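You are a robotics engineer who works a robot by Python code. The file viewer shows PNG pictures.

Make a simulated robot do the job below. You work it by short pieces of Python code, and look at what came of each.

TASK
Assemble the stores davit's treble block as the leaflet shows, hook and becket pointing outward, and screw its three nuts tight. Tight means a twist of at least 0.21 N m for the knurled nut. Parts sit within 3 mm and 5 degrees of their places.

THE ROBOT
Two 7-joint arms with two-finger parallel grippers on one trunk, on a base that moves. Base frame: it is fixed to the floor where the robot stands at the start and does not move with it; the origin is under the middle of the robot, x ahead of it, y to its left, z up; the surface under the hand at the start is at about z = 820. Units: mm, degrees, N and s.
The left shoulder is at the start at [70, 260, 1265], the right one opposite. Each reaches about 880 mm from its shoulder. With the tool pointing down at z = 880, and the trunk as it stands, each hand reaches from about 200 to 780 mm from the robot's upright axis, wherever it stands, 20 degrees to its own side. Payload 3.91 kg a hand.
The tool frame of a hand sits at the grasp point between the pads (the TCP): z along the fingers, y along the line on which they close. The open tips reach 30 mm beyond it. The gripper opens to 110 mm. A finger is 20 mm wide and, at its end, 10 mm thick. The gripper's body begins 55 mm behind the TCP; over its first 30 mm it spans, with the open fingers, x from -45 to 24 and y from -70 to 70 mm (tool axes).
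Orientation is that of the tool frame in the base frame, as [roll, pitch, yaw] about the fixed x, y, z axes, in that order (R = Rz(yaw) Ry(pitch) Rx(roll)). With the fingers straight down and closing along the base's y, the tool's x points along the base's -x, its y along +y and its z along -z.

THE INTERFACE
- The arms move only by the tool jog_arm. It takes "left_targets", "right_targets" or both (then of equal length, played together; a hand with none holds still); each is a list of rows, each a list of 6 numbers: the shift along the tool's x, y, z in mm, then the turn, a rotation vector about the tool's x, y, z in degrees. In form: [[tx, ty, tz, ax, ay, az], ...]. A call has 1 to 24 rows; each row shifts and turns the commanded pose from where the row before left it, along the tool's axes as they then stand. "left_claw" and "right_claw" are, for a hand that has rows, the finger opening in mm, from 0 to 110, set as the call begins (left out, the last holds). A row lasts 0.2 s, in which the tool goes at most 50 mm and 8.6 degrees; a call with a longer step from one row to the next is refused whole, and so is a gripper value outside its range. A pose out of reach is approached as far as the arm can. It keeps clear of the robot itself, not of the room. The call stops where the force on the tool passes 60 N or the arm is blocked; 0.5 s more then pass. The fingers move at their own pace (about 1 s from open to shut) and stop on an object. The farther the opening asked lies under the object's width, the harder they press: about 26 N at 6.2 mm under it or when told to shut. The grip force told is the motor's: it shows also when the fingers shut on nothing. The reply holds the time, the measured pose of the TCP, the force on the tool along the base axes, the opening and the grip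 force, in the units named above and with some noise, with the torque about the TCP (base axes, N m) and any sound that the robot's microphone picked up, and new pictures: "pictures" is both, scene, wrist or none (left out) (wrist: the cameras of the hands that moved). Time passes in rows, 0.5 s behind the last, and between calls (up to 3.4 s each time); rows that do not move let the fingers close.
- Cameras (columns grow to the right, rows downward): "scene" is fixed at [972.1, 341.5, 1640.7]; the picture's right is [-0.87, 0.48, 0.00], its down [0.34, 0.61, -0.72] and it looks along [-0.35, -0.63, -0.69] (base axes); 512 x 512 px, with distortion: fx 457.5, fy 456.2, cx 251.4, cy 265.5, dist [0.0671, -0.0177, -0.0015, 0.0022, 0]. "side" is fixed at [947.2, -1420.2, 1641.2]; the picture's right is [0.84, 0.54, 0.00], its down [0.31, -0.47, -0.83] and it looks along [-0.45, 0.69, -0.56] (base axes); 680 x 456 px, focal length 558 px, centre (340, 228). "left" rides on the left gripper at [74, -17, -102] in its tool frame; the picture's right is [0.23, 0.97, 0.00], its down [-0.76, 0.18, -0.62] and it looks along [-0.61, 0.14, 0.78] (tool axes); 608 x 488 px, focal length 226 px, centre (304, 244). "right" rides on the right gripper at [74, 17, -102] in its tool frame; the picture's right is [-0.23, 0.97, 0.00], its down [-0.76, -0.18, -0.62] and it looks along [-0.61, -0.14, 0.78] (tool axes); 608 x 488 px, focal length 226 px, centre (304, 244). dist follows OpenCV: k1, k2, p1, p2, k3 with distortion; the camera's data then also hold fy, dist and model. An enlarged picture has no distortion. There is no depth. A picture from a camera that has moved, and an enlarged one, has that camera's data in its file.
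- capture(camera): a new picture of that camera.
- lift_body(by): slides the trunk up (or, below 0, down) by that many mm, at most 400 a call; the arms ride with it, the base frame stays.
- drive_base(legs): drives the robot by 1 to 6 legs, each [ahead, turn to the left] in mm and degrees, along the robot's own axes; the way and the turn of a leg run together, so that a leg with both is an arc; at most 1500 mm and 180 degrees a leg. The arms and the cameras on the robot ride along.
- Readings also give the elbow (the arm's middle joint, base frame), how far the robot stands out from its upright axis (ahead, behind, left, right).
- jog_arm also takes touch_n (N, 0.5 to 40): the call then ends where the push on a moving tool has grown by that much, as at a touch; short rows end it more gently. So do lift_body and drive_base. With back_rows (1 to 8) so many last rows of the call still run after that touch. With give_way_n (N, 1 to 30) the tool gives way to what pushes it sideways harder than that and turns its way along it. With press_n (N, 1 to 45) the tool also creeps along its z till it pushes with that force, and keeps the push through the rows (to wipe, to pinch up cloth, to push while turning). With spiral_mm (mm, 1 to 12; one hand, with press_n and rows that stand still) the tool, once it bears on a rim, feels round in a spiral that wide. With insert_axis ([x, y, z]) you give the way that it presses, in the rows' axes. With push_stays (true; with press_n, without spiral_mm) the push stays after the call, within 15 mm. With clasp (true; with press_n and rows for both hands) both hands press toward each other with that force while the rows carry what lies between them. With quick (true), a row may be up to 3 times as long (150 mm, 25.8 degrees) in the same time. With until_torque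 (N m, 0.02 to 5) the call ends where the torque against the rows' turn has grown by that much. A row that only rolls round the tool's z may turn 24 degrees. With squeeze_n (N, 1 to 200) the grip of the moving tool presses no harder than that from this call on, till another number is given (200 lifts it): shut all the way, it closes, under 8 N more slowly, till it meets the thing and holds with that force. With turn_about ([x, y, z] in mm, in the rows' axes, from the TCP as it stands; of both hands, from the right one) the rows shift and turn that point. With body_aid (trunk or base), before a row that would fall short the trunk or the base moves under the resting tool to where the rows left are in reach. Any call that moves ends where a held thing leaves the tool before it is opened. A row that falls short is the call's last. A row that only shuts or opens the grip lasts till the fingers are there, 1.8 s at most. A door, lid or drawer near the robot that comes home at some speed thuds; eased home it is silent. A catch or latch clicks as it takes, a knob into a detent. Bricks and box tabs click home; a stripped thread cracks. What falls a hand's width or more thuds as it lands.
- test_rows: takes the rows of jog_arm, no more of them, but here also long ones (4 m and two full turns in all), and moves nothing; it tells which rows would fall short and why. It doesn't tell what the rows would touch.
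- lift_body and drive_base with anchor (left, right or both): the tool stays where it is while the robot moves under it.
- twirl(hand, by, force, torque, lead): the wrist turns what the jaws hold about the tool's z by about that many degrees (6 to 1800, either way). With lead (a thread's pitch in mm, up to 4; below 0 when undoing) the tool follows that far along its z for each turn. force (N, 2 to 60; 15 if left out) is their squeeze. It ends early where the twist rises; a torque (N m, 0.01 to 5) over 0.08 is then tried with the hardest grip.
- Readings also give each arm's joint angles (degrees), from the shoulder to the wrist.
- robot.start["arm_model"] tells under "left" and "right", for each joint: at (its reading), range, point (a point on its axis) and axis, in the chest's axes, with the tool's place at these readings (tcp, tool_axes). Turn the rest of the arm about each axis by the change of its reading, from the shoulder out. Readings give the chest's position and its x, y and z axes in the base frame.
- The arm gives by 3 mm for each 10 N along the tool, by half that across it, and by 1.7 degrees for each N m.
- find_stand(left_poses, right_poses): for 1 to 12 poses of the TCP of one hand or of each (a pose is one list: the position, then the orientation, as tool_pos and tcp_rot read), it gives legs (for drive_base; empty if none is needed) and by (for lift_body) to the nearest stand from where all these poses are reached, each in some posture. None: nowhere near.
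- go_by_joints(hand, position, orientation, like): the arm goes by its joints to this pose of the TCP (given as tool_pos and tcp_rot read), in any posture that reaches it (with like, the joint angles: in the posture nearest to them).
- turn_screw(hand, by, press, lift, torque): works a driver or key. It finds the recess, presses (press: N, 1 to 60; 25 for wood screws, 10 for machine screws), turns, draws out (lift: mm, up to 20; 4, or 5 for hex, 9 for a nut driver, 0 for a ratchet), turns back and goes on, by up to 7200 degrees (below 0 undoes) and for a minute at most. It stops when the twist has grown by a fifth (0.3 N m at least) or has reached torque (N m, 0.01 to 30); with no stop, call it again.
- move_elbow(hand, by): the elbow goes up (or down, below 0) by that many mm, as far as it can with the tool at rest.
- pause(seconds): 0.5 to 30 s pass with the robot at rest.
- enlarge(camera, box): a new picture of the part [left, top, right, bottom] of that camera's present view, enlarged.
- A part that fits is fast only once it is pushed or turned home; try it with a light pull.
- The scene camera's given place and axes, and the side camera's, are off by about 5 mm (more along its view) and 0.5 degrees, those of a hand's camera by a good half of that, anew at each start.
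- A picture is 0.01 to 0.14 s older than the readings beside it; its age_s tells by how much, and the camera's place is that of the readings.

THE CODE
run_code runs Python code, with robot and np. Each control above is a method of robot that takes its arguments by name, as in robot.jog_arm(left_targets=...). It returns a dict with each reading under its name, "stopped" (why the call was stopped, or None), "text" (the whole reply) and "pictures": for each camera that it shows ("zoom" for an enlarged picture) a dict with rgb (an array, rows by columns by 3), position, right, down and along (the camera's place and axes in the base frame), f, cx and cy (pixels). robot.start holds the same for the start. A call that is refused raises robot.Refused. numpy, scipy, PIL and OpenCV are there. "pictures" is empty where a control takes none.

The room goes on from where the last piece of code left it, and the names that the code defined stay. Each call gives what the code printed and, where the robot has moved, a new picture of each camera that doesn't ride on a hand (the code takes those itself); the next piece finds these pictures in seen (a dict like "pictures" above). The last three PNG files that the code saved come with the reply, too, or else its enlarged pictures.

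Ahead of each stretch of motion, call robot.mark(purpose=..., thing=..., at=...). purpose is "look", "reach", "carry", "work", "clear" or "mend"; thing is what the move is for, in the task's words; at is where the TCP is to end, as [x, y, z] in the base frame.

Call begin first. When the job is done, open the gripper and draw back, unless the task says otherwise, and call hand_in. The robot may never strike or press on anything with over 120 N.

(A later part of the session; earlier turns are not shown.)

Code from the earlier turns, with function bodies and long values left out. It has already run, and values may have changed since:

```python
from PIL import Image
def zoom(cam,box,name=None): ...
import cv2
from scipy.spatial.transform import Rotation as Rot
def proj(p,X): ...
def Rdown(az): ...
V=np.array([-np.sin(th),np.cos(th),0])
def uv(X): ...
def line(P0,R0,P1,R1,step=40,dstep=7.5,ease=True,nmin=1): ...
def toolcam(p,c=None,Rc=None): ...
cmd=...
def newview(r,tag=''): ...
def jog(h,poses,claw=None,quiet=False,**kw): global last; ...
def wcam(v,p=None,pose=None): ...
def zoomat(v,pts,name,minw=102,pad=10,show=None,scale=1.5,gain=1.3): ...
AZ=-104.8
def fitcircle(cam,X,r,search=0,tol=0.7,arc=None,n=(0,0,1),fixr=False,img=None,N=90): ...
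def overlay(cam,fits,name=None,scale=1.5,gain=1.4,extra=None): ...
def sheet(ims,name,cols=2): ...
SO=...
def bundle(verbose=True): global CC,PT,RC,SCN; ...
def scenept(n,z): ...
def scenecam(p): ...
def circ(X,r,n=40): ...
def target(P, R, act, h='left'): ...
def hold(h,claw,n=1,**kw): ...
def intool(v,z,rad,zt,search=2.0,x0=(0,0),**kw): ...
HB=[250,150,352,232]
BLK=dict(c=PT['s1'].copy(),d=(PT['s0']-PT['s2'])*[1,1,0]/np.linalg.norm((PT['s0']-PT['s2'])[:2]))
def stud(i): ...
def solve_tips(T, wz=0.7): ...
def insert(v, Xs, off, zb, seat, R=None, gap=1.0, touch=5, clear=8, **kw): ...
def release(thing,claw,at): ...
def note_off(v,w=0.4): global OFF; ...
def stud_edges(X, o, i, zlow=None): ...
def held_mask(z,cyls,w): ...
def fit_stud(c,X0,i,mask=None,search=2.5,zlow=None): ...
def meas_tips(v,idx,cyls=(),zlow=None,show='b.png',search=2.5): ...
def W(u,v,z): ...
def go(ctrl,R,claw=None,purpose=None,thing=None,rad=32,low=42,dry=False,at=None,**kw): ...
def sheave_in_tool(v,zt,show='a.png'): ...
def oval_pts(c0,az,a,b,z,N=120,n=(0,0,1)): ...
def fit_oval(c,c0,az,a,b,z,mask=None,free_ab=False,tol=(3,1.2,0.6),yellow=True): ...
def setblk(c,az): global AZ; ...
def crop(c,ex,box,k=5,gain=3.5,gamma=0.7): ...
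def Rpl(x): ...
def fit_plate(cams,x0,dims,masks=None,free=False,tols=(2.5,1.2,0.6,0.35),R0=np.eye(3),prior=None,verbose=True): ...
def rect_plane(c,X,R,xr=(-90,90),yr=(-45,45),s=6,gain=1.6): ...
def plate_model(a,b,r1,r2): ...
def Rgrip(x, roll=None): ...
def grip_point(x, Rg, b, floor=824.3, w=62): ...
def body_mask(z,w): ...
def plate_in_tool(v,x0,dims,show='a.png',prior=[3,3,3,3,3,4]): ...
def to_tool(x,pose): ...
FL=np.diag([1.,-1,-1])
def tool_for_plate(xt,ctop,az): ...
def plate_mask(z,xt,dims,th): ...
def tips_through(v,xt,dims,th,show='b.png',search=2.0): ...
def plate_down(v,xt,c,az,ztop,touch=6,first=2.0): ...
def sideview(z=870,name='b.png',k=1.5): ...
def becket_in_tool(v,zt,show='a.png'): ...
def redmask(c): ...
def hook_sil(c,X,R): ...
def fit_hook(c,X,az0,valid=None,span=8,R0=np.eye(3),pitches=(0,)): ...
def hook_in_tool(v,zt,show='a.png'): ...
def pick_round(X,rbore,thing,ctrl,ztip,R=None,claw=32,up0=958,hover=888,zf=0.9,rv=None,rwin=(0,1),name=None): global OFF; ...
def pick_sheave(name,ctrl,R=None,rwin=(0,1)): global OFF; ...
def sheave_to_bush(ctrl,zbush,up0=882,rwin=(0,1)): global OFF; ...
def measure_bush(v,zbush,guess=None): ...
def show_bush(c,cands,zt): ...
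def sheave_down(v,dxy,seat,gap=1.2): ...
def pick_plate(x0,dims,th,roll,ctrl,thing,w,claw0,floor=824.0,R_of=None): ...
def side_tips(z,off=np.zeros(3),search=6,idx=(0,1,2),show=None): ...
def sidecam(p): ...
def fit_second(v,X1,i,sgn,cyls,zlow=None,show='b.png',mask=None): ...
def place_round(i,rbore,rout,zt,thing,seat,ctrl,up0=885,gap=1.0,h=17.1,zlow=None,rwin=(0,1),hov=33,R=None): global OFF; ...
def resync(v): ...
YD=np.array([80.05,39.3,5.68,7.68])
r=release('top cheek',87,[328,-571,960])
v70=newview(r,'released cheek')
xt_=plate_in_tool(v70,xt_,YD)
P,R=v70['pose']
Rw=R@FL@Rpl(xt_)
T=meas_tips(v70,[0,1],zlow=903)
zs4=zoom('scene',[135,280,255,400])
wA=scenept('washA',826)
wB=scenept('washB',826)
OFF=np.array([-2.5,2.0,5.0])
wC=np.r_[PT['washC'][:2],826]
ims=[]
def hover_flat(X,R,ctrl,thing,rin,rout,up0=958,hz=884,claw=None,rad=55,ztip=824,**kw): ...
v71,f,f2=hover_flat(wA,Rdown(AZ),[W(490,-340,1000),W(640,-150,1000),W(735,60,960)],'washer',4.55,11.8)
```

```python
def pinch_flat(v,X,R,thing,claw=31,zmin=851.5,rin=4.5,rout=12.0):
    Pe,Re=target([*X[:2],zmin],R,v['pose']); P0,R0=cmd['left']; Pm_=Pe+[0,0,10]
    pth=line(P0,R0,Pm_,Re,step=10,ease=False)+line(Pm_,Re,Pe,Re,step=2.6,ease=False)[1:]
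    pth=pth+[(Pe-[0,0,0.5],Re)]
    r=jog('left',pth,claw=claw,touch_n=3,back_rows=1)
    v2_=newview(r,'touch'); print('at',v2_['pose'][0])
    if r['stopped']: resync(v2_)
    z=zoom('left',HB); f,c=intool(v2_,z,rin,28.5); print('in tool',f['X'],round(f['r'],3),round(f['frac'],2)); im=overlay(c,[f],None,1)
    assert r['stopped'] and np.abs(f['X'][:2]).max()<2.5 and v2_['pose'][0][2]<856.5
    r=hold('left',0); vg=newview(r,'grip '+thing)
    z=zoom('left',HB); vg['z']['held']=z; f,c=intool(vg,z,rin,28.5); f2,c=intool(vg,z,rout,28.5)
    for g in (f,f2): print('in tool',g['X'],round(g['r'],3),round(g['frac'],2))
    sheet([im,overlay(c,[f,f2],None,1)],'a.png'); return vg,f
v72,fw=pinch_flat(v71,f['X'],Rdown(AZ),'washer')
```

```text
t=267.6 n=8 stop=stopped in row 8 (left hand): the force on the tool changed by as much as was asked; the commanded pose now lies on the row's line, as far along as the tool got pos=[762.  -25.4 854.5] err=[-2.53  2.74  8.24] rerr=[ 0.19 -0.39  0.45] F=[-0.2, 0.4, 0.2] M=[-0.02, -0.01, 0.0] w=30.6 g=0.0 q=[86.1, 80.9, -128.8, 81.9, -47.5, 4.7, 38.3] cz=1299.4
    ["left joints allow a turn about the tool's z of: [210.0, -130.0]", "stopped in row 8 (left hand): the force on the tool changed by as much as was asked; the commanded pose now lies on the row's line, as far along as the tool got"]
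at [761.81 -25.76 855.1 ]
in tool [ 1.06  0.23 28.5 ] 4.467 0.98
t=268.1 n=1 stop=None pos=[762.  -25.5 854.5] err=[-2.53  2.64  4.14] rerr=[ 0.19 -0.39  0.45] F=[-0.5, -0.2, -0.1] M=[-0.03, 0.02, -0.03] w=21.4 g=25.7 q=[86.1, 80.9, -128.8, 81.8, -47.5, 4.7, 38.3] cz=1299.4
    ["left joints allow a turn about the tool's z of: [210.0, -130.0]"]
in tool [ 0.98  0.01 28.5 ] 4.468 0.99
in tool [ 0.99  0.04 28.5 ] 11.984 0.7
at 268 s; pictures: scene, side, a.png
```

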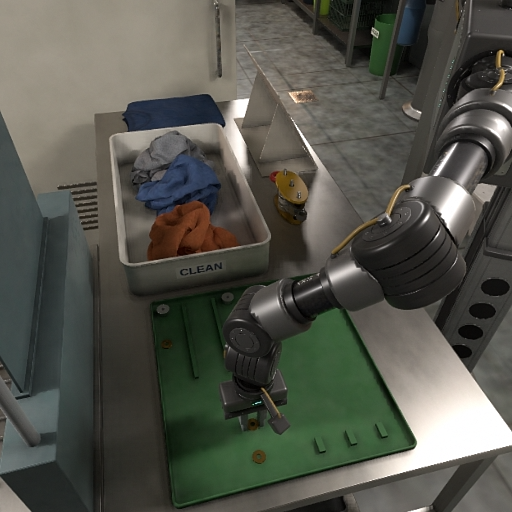

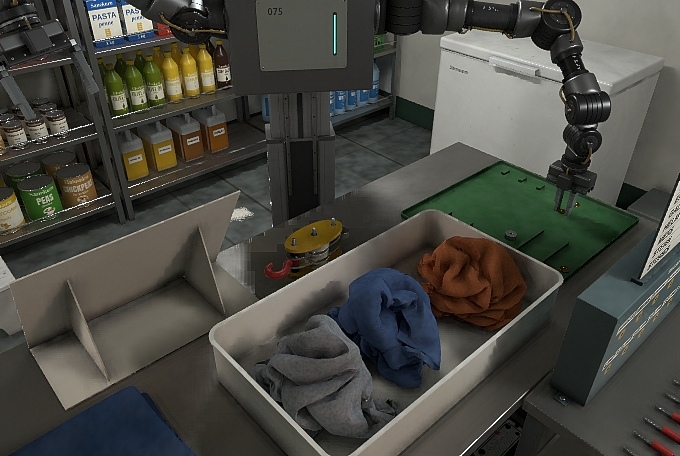

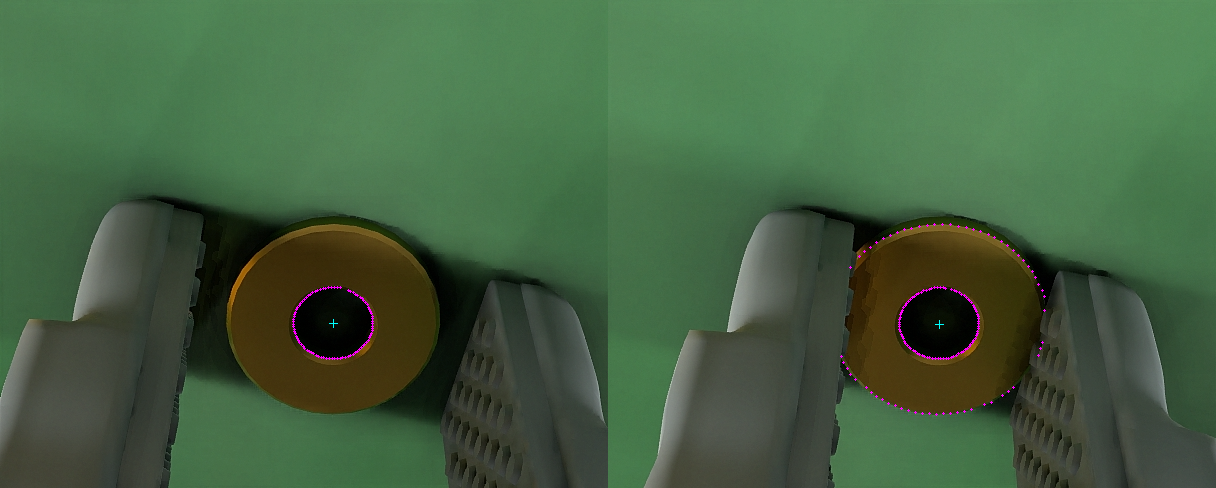

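```python
def ring_mask(z,xy,zt,zb,rin,rout,w):
    m=held_mask(z,[(xy[0],xy[1],rout,zt,zb)],w); c=toolcam(z); a=np.zeros_like(m); b=np.zeros_like(m)
    cv2.fillPoly(a,[proj(c,circ([*xy[:2],zt],rin-0.3)).astype(np.int32)],1); cv2.fillPoly(b,[proj(c,circ([*xy[:2],zb],rin-0.3)).astype(np.int32)],1)
    m[(a&b)>0]=0; return m
OFFB=np.array([1.7,-1.2,2.4])
def hover_washer(i,fw,ctrl,R=None,gap=6,rwin=(0,1),up0=885):
    global OFF,OFFB
    R=Rdown(AZ) if R is None else R; OFF=OFFB.copy()
    Ph=stud(i)+[0,0,30+gap]-R@np.r_[fw['X'][:2],0]
    r=go(ctrl+[Ph+V*18+[0,0,22],Ph],R,up0=up0,low=30.5,rad=26,purpose='carry',thing='washer',at=[*stud(i)[:2],930.5],rwin=rwin)
    v=newview(r,'hover stud washer'); note_off(v); OFFB=OFF.copy()
    z=zoom('left',HB); v['z']['held']=z; f,c=intool(v,z,4.47,28.5,x0=fw['X'][:2]); print('in tool',f['X'],round(f['r'],3),round(f['frac'],2))
    cw_=wcam(v,z); g=fit_stud(cw_,stud(i),i,ring_mask(z,f['X'],28.5,29.7,4.47,12,v['w']),2.2); print('tip through bore',g['X'],'score',round(g['sc'],2),'seen',round(g['frac'],2),'d',g['X']-stud(i))
    im=overlay(cw_,[g,dict(X=g['X'],pts=f['pts'])],None,2.5,1.6)[500:1100,450:1150]; Image.fromarray(im).save('a.png')
    T=meas_tips(v,[i-1],zlow=903) if i>0 else None
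    return v,f,g,T
v73,fw,g,T=hover_washer(0,fw,[W(735,80,960),W(640,-150,1000),W(490,-330,1000)])
```

```text
rows 21 clear(basket,studs,tray) (31, 8, 28) every row is in reach
t=272.6 n=21 stop=None pos=[ 340.8 -515.3  951.1] err=[ 0.71 -2.59  0.5 ] rerr=[-0.12 -0.07  0.53] F=[-0.1, 0.7, -0.5] M=[0.0, 0.02, 0.02] w=21.5 g=26.5 q=[93.3, 2.5, -111.7, 108.5, -68.5, -3.7, 140.4] cz=1294.7
    ["left joints allow a turn about the tool's z of: [320.0, -30.0]"]
in tool [ 0.88  0.03 28.5 ] 4.488 0.91
tip through bore [ 342.42 -514.43  917.  ] score 6.2 seen 0.3 d [ 0.38 -1.46  0.  ]
at 273 s; pictures: scene, side, a.png
```

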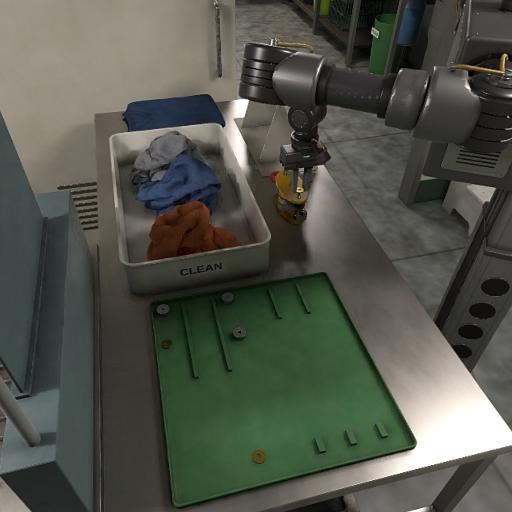

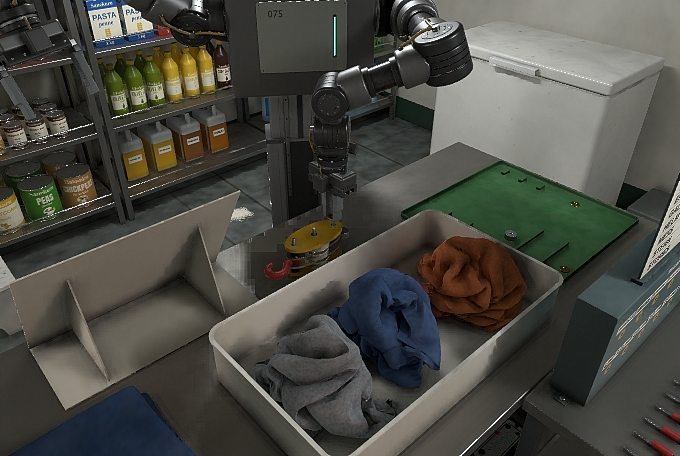

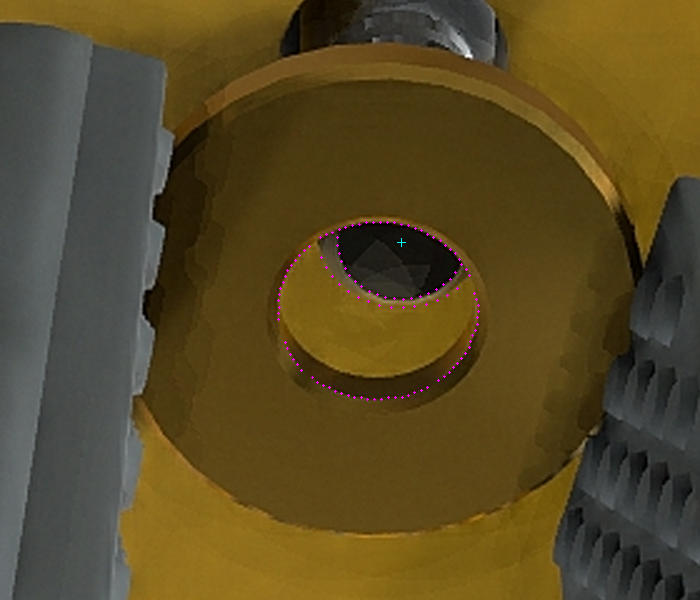

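```python
def down_washer(v,Xs,fw,R=None):
    r=insert(v,Xs,fw['X'],30,899.6,R=R,gap=0.5,touch=3.5,clear=1.5,step=8)
    v2_=newview(r,'seat washer'); print('underside at',v2_['pose'][0][2]-30)
    if r['stopped']: resync(v2_)
    z=zoom('left',HB); overlay(wcam(v2_,z),[],'a.png',1.5,1.6); return v2_
v74=down_washer(v73,g['X'],fw); sideview(z=890);
```

```text
shift [  1.21   0.23 -21.47]
t=274.1 n=5 stop=None pos=[ 342.3 -513.5  932.9] err=[ 0.99 -1.02  3.77] rerr=[-0.24 -0.21  0.58] F=[-1.3, -2.3, 0.6] M=[-0.07, 0.04, 0.01] w=21.5 g=26.4 q=[91.1, 2.6, -113.1, 107.1, -67.5, -5.8, 138.3] cz=1294.7
    ["left joints allow a turn about the tool's z of: [320.0, -30.0]"]
underside at 902.7557377255728
at 274 s; pictures: scene, side, a.png, b.png
```

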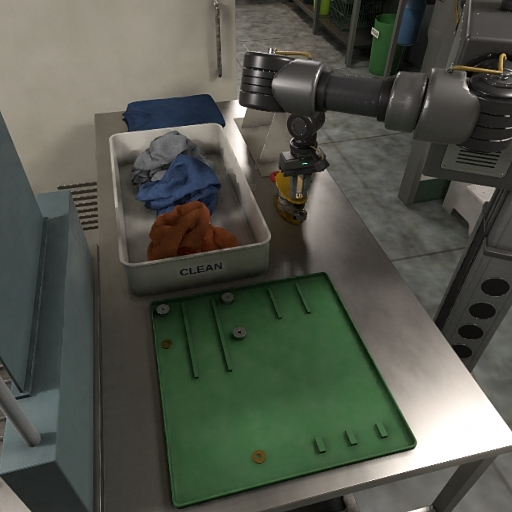

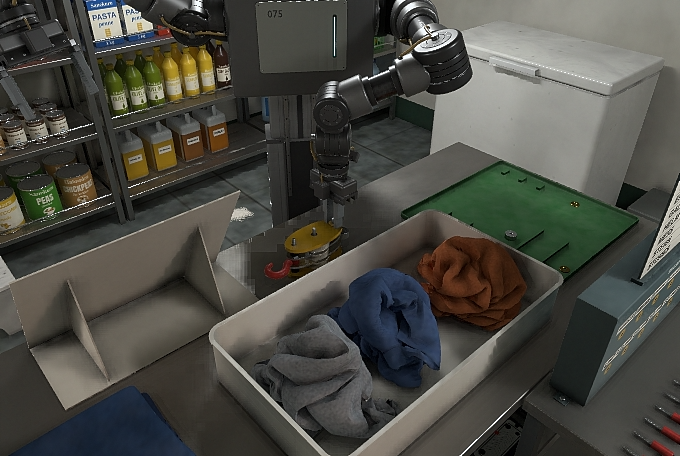

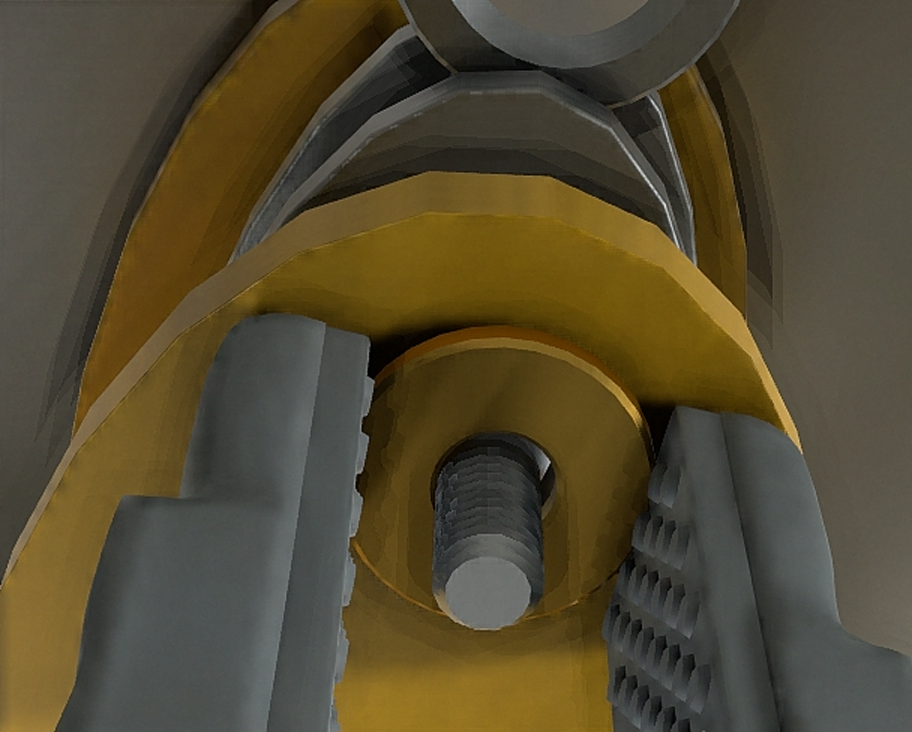

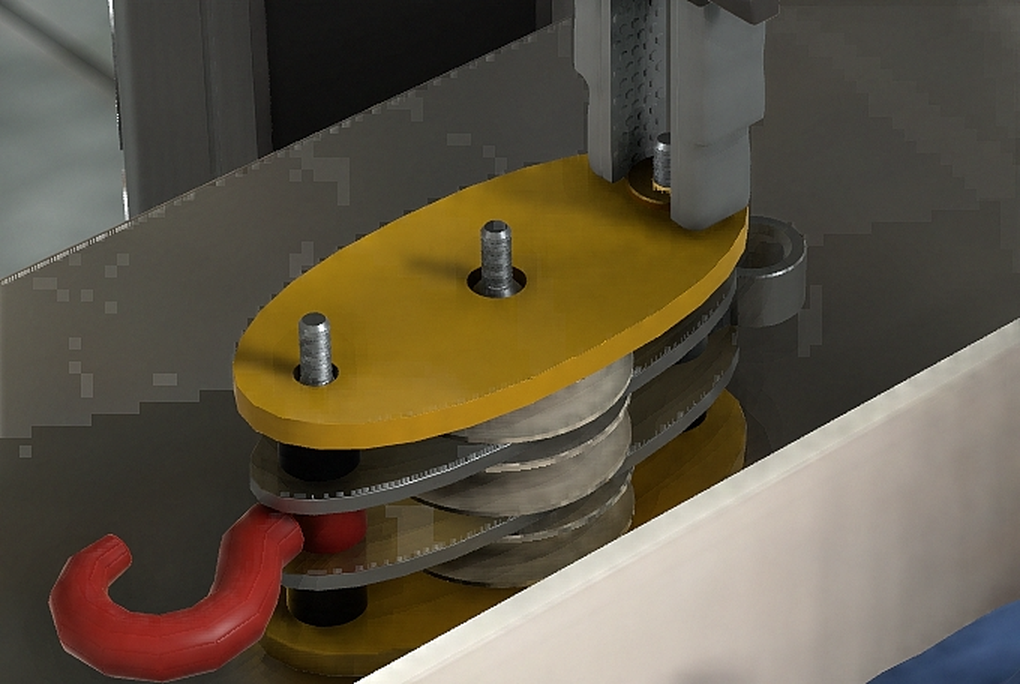

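```python
r=release('washer',31,[342,-513,960]); v75=newview(r,'released washer'); z=zoom('left',HB); overlay(wcam(v75,z),[],'b.png',1.5,1.6)
c=wcam(v75,z); f2=fitcircle(c,np.r_[stud(0)[:2],901.1],12,search=2,tol=0.6); print(f2['X'],f2['r'],f2['frac'])
assert f2['frac']>0.5
OFF=np.array([-2.5,2.0,4.5])
v76,f,f2=hover_flat(wB,Rdown(AZ),[W(490,-330,1000),W(640,-150,1000),W(740,110,960)],'washer',4.5,12.0,rad=30,hz=878)
assert f['frac']>0.8
v77,fw=pinch_flat(v76,f['X']-0.8*BLK['d'],Rdown(AZ),'washer')
```

```text
[ 342.31 -514.    901.1 ] 12.16014611101689 0.7777777777777778
rows 22 clear(basket,studs,tray) (29, 13, 6) every row is in reach
t=279.7 n=22 stop=None pos=[781.   33.9 877.2] err=[-2.72  2.74  3.7 ] rerr=[ 0.07 -0.12  0.53] F=[-1.6, -0.5, -0.8] M=[0.01, 0.05, 0.0] w=31.4 g=0.0 q=[84.5, 85.5, -124.1, 74.3, -51.4, 9.4, 28.0] cz=1304.2
    ["left joints allow a turn about the tool's z of: [200.0, -140.0]"]
offset [-2.38  2.12  3.92] tilt [ 0.06 -0.1   0.54]
[781.62  33.04 826.  ] 4.462 1.0
[781.63  33.04 826.  ] 11.974 0.98
t=281.9 n=7 stop=stopped in row 7 (left hand): the force on the tool changed by as much as was asked; the commanded pose now lies on the row's line, as far along as the tool got pos=[781.   32.7 853.2] err=[-2.81  2.55  6.12] rerr=[ 0.03 -0.2   0.57] F=[0.3, -0.5, -0.1] M=[0.02, 0.01, -0.01] w=31.4 g=0.2 q=[79.7, 82.8, -125.3, 72.1, -45.5, 11.3, 29.6] cz=1304.1
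    ["left joints allow a turn about the tool's z of: [200.0, -140.0]", "stopped in row 7 (left hand): the force on the tool changed by as much as was asked; the commanded pose now lies on the row's line, as far along as the tool got"]
at [781.22  32.34 854.37]
in tool [ 0.53 -0.48 28.5 ] 4.467 0.96
t=282.5 n=1 stop=None pos=[780.9  32.7 853.2] err=[-2.91  2.55  2.75] rerr=[ 0.03 -0.2   0.57] F=[-0.5, -0.4, 1.2] M=[0.0, -0.03, -0.03] w=22.8 g=26.2 q=[79.7, 82.8, -125.3, 72.1, -45.5, 11.3, 29.6] cz=1304.2
    ["left joints allow a turn about the tool's z of: [200.0, -140.0]"]
in tool [ 0.38  0.05 28.5 ] 4.483 1.0
in tool [ 0.39  0.06 28.5 ] 12.02 0.83
at 283 s; pictures: scene, side, b.png, c.png, a.png
```

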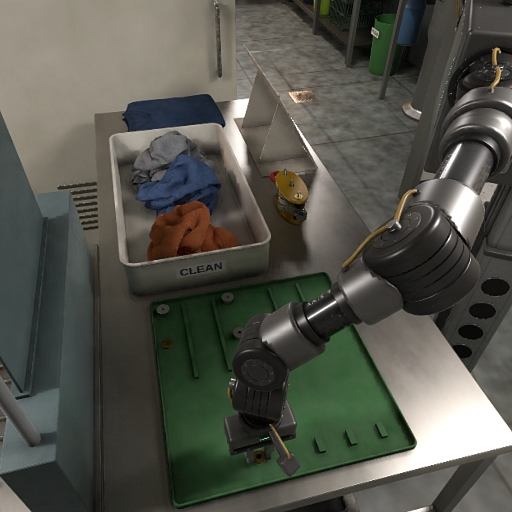

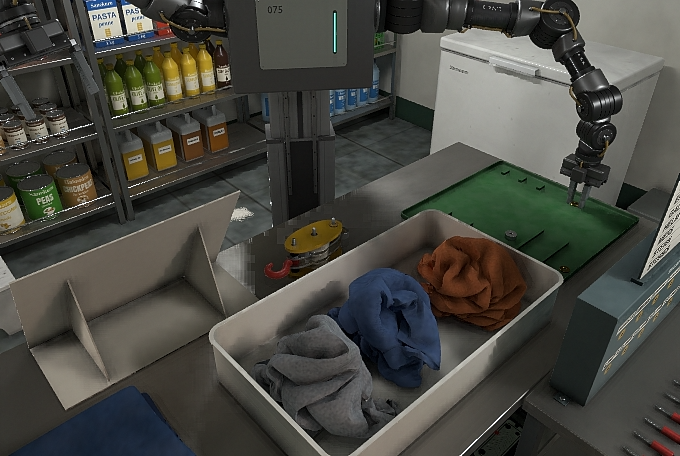

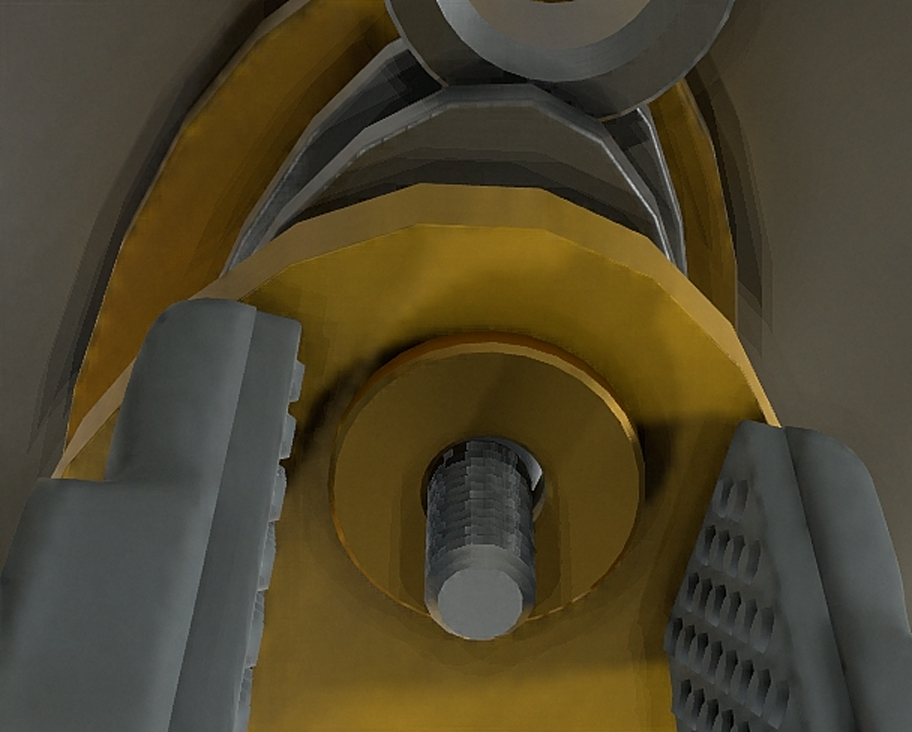

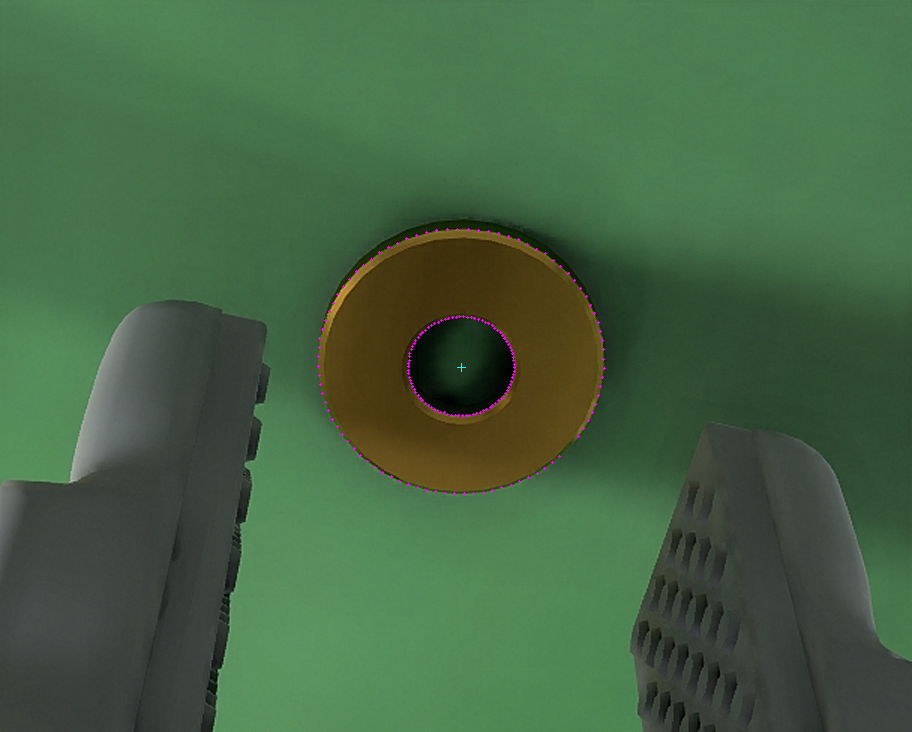

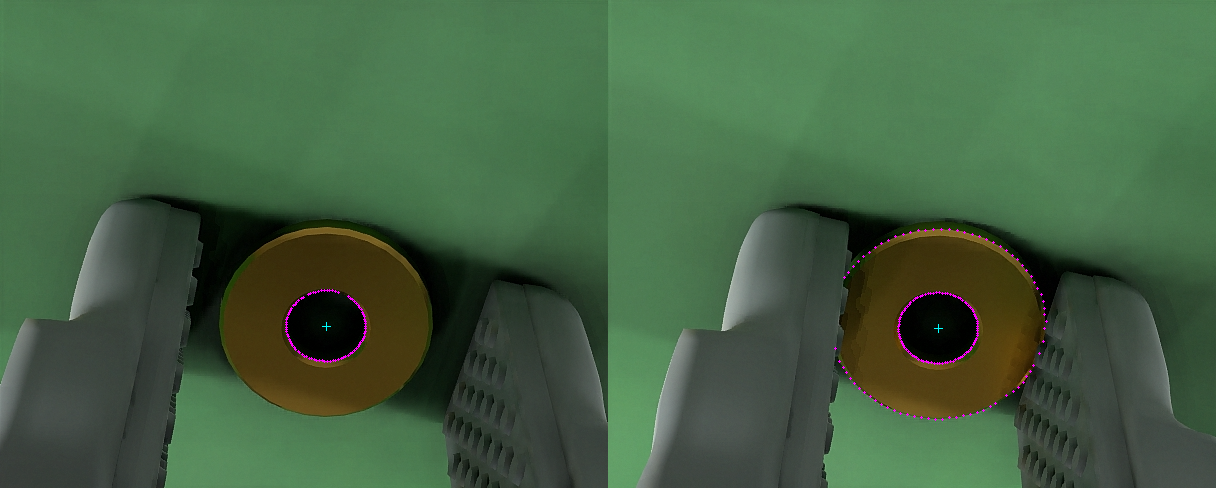

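```python
setblk([328.1,-572.0],76.47); OFFB=np.array([1.2,-1.8,1.5])
v78,fw,g,T=hover_washer(1,fw,[W(740,120,960),W(640,-150,1000),W(490,-340,1000)])
print('by neighbour',T[0]['X']-60*BLK['d'])
```

```text
rows 24 clear(basket,studs,tray) (31, 8, 25) every row is in reach
t=287.6 n=24 stop=None pos=[ 328.5 -571.   954.4] err=[ 1.74 -0.44  2.9 ] rerr=[ 0.1  -0.02  0.53] F=[0.7, -0.5, -0.2] M=[0.01, 0.02, -0.01] w=22.8 g=25.4 q=[90.0, -3.8, -110.0, 92.6, -70.2, -0.7, 131.9] cz=1312.4
    ["left joints allow a turn about the tool's z of: [320.0, -40.0]"]
in tool [ 0.27  0.06 28.5 ] 4.506 0.88
tip through bore [ 328.32 -572.1   917.  ] score 5.82 seen 0.28 d [ 0.22 -0.1   0.  ]
tip 0 [ 342.5  -513.39  917.  ] score 6.1 seen 1.0 d [0.36 0.28 0.  ]
by neighbour [ 328.46 -571.72  917.  ]
at 288 s; pictures: scene, side, a.png, b.png
```

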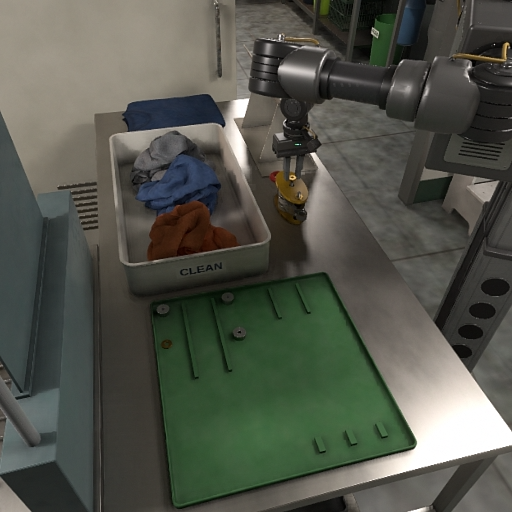

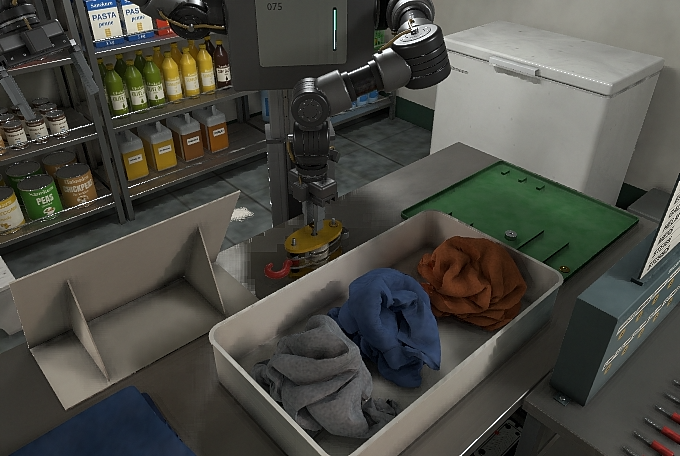

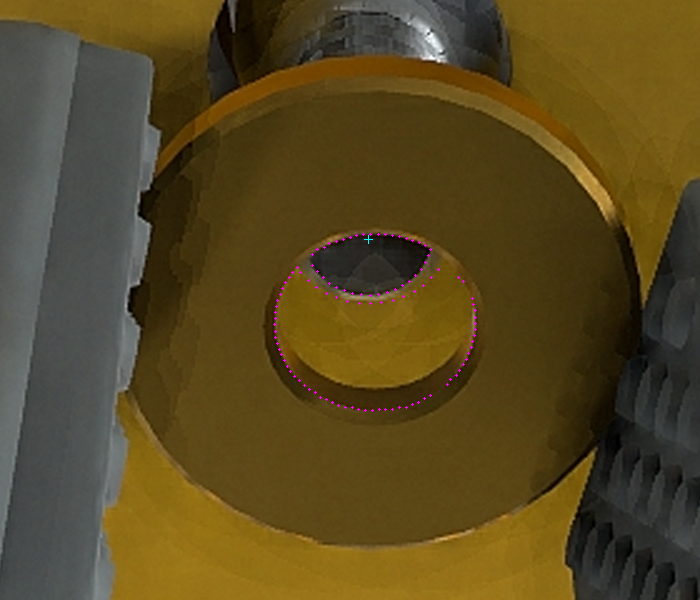

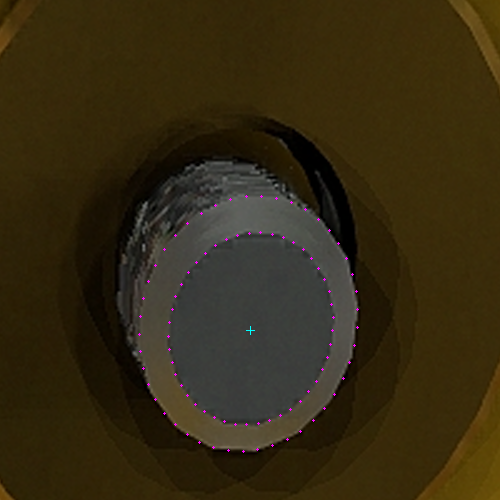

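```python
v79=down_washer(v78,g['X']-0.2*BLK['d'],fw)
assert v79['pose'][0][2]-30<904
r=release('washer',31,[328,-572,960]); v80=newview(r,'released washer'); z=zoom('left',HB); overlay(wcam(v80,z),[],'a.png',1.5,1.6)
c=wcam(v80,z); f2=fitcircle(c,np.r_[stud(1)[:2],901.1],12,search=2,tol=0.6); print(f2['X'],f2['r'],f2['frac'])
sideview(z=890)
# where is the blue cabinet beyond the table?
zs5=zoom('side',[480,140,680,456]); Image.fromarray(np.clip(zs5['rgb']*1.3,0,255).astype(np.uint8)).resize((1020,684),Image.LANCZOS).save('c.png')
```

```text
shift [ -0.31  -0.58 -24.34]
t=289.2 n=5 stop=None pos=[ 327.5 -573.5  930.7] err=[ 1.06 -2.36  3.54] rerr=[ 0.3  -0.18  0.54] F=[0.0, -0.4, 2.9] M=[-0.01, 0.0, -0.01] w=22.8 g=25.5 q=[87.5, -4.4, -111.5, 90.1, -68.8, -2.4, 129.6] cz=1312.4
    ["left joints allow a turn about the tool's z of: [320.0, -40.0]"]
underside at 901.0855052977839
[ 328.15 -573.12  901.1 ] 12.104218127730862 0.6666666666666666
at 290 s; pictures: scene, side, a.png, b.png, c.png
```

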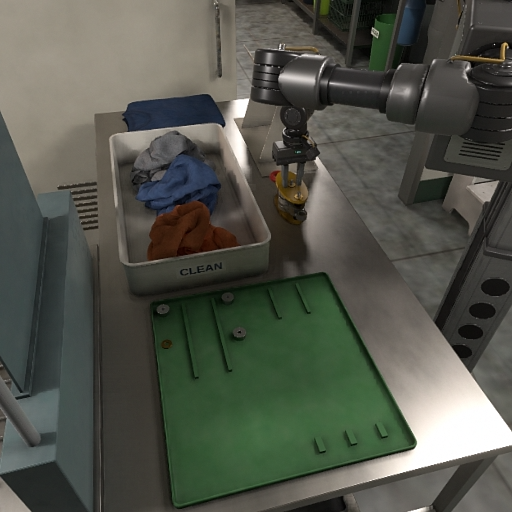

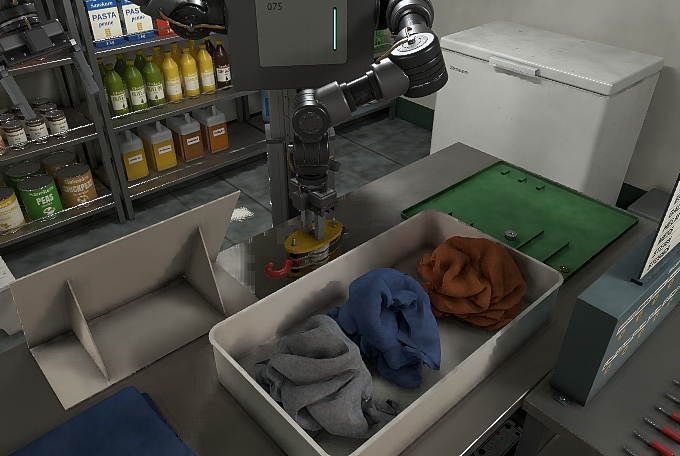

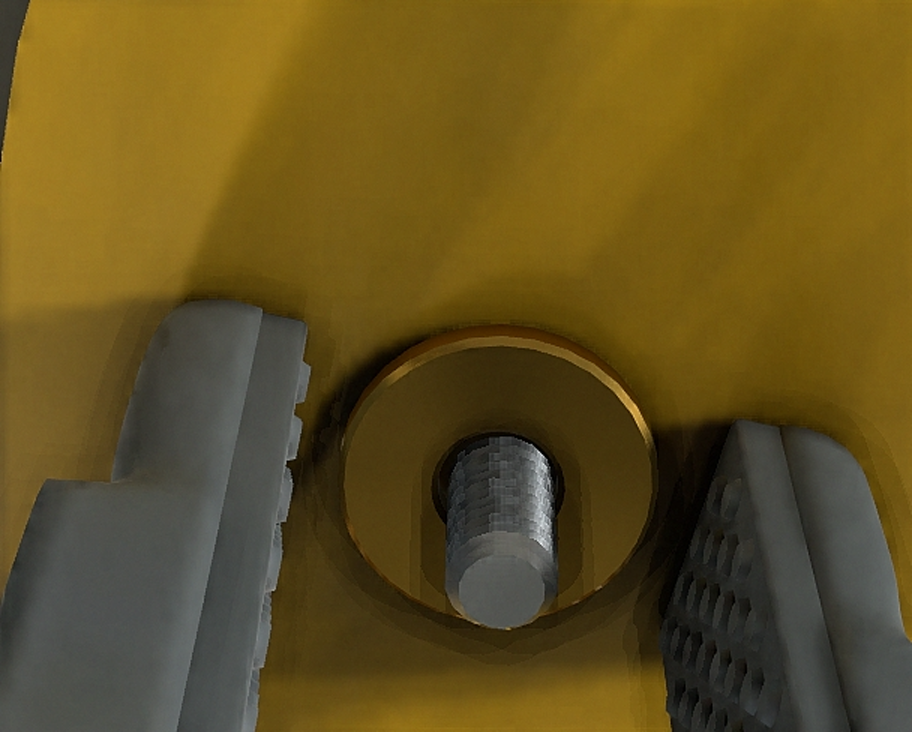

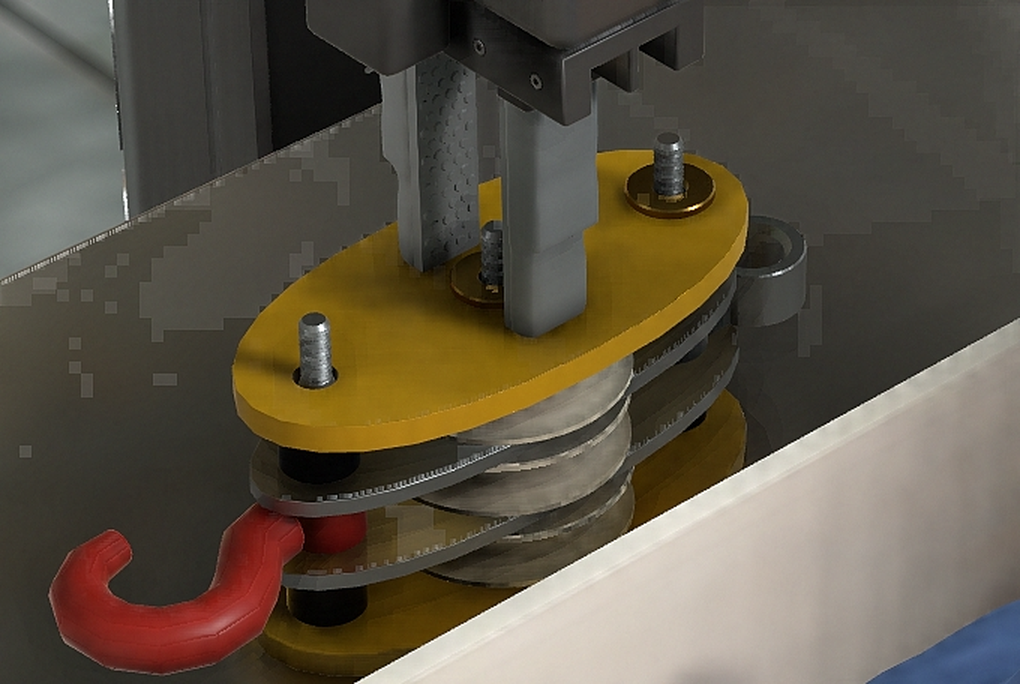

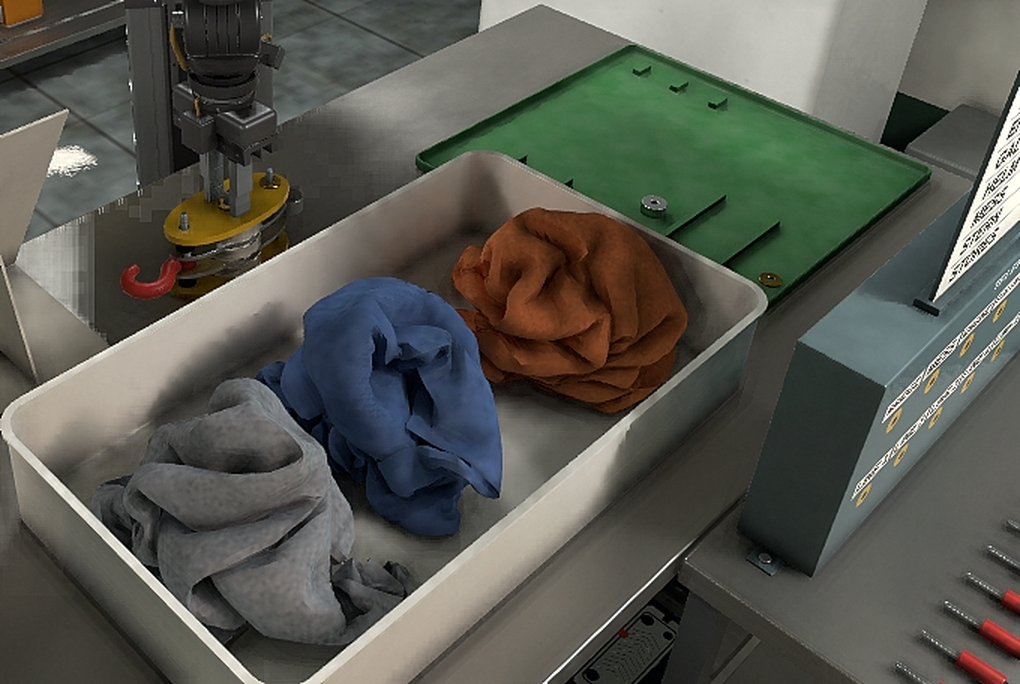

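```python
zs6=zoom('scene',[0,150,130,280]); c6=scenecam(zs6); c5=sidecam(zs5)
Image.fromarray(np.clip(zs6['rgb']*1.3,0,255).astype(np.uint8)).resize((1024,1024),Image.LANCZOS).save('a.png')
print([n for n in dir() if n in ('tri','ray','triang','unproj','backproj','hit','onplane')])
def ray_(c,q): d=c['along']+c['right']*(q[0]-c['cx'])/c['f']+c['down']*(q[1]-c['cy'])/c['f']; return c['position'],d/np.linalg.norm(d)
def tri_(obs):
    A=np.zeros((3,3));b=np.zeros(3)
    for c,q in obs:
        o,d=ray_(c,q); M=np.eye(3)-np.outer(d,d); A+=M; b+=M@o
    X=np.linalg.solve(A,b); return X,[np.linalg.norm(np.cross(X-ray_(c,q)[0],ray_(c,q)[1])) for c,q in obs]
```

```text
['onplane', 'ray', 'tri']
at 290 s; pictures: a.png
```

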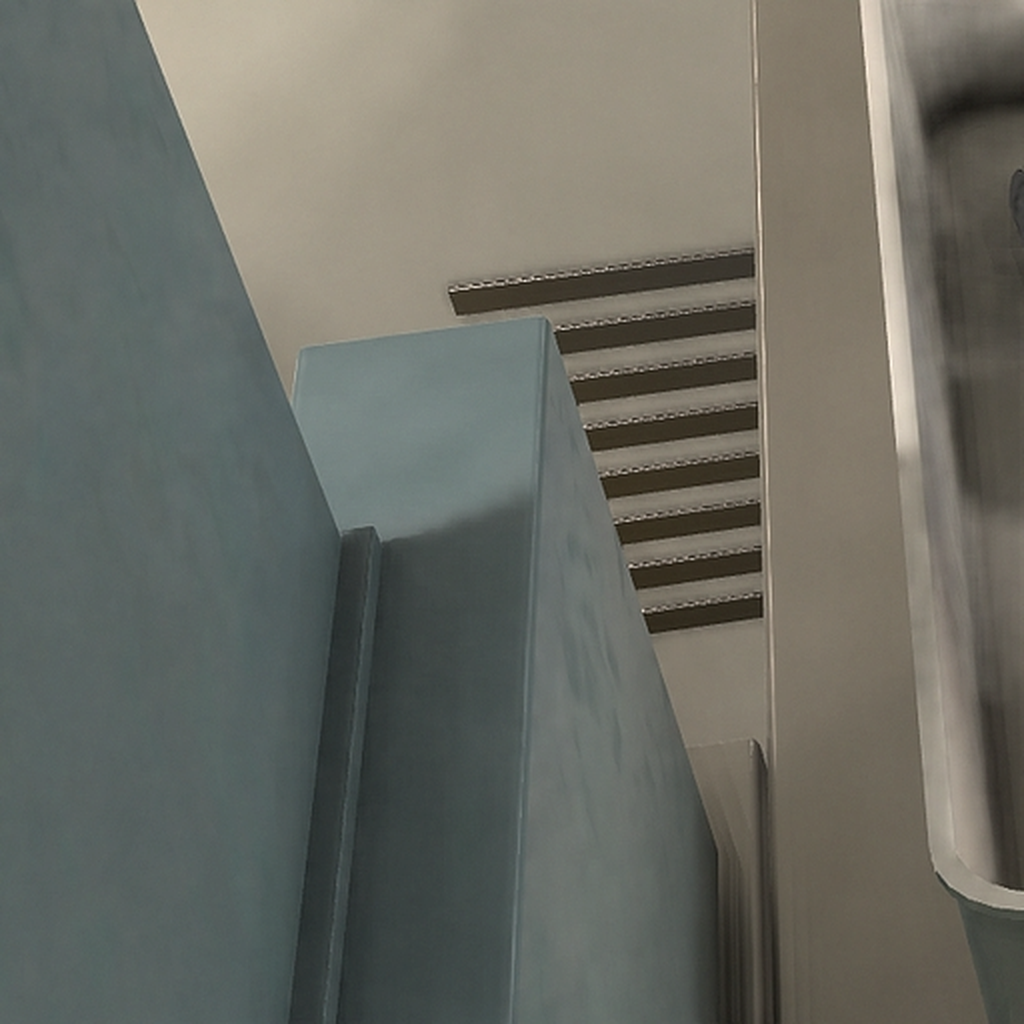

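```python
X,e=tri_([(c6,np.array([545,318])/2),(c5,np.array([799,341])/1.5)]); print(X,uv(X),e)
X2,e=tri_([(c6,np.array([374,527])/2),(c5,np.array([914,300])/1.5)]); print(X2,uv(X2),e)
o,d=ray_(c6,np.array([512,1020])/2); Y=o+d*(X[2]-o[2])/d[2]; print(uv(Y))
print('washC',uv(wC),uv(scenept('washC',826)) if 'washC' in SO else None)
```

```text
[ 901.54 -634.75 1031.49] [1026.93 -401.38 1031.49] [np.float64(0.19387228967990572), np.float64(0.19387228967977055)]
[ 965.61 -546.38 1038.65] [1068.07 -300.28 1038.65] [np.float64(0.5380666982922416), np.float64(0.5380666982923301)]
[1032.15 -105.66 1031.49]
washC [876.62 -69.93 826.  ] [876.51 -69.8  826.  ]
at 290 s; pictures: none, as the robot has not moved
```

```python
OFF=np.array([-1.5,1.5,3.5]); RCw=Rdown(AZ-88)
v81,f,f2=hover_flat(wC,RCw,[W(490,-340,1000),W(650,-150,1000),W(840,-75,965)],'washer',4.5,12.0,rad=35,hz=880)
nC=np.r_[PT['nutC'][:2],836.7]
z=zoomat(v81,[nC+[40,40,0],nC-[40,40,12],nC+[40,-40,0],nC+[-40,40,0]],'nutC',show='b.png',gain=1.8)
Image.fromarray(np.clip(v81['full']['rgb']*1.3,0,255).astype(np.uint8)).resize((1216,976),Image.LANCZOS).save('a.png')
```

```text
rows 21 clear(basket,studs,tray) (27, 15, 11) every row is in reach
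t=294.3 n=21 stop=None pos=[ 834.  -276.5  879.8] err=[-2.14  2.02  3.3 ] rerr=[-0.12 -0.08  0.73] F=[0.3, 0.2, 0.3] M=[0.01, 0.01, 0.02] w=30.6 g=0.0 q=[82.8, 44.1, -125.2, 49.2, -54.2, 20.6, -38.7] cz=1310.4
    ["left joints allow a turn about the tool's z of: [140.0, -250.0]"]
offset [-1.4   2.07  4.05] tilt [-0.07  0.    0.73]
[ 834.1  -276.82  826.  ] 4.63 0.83
[ 834.07 -276.84  826.  ] 11.899 0.82
at 294 s; pictures: scene, side, c.png, b.png, a.png
```

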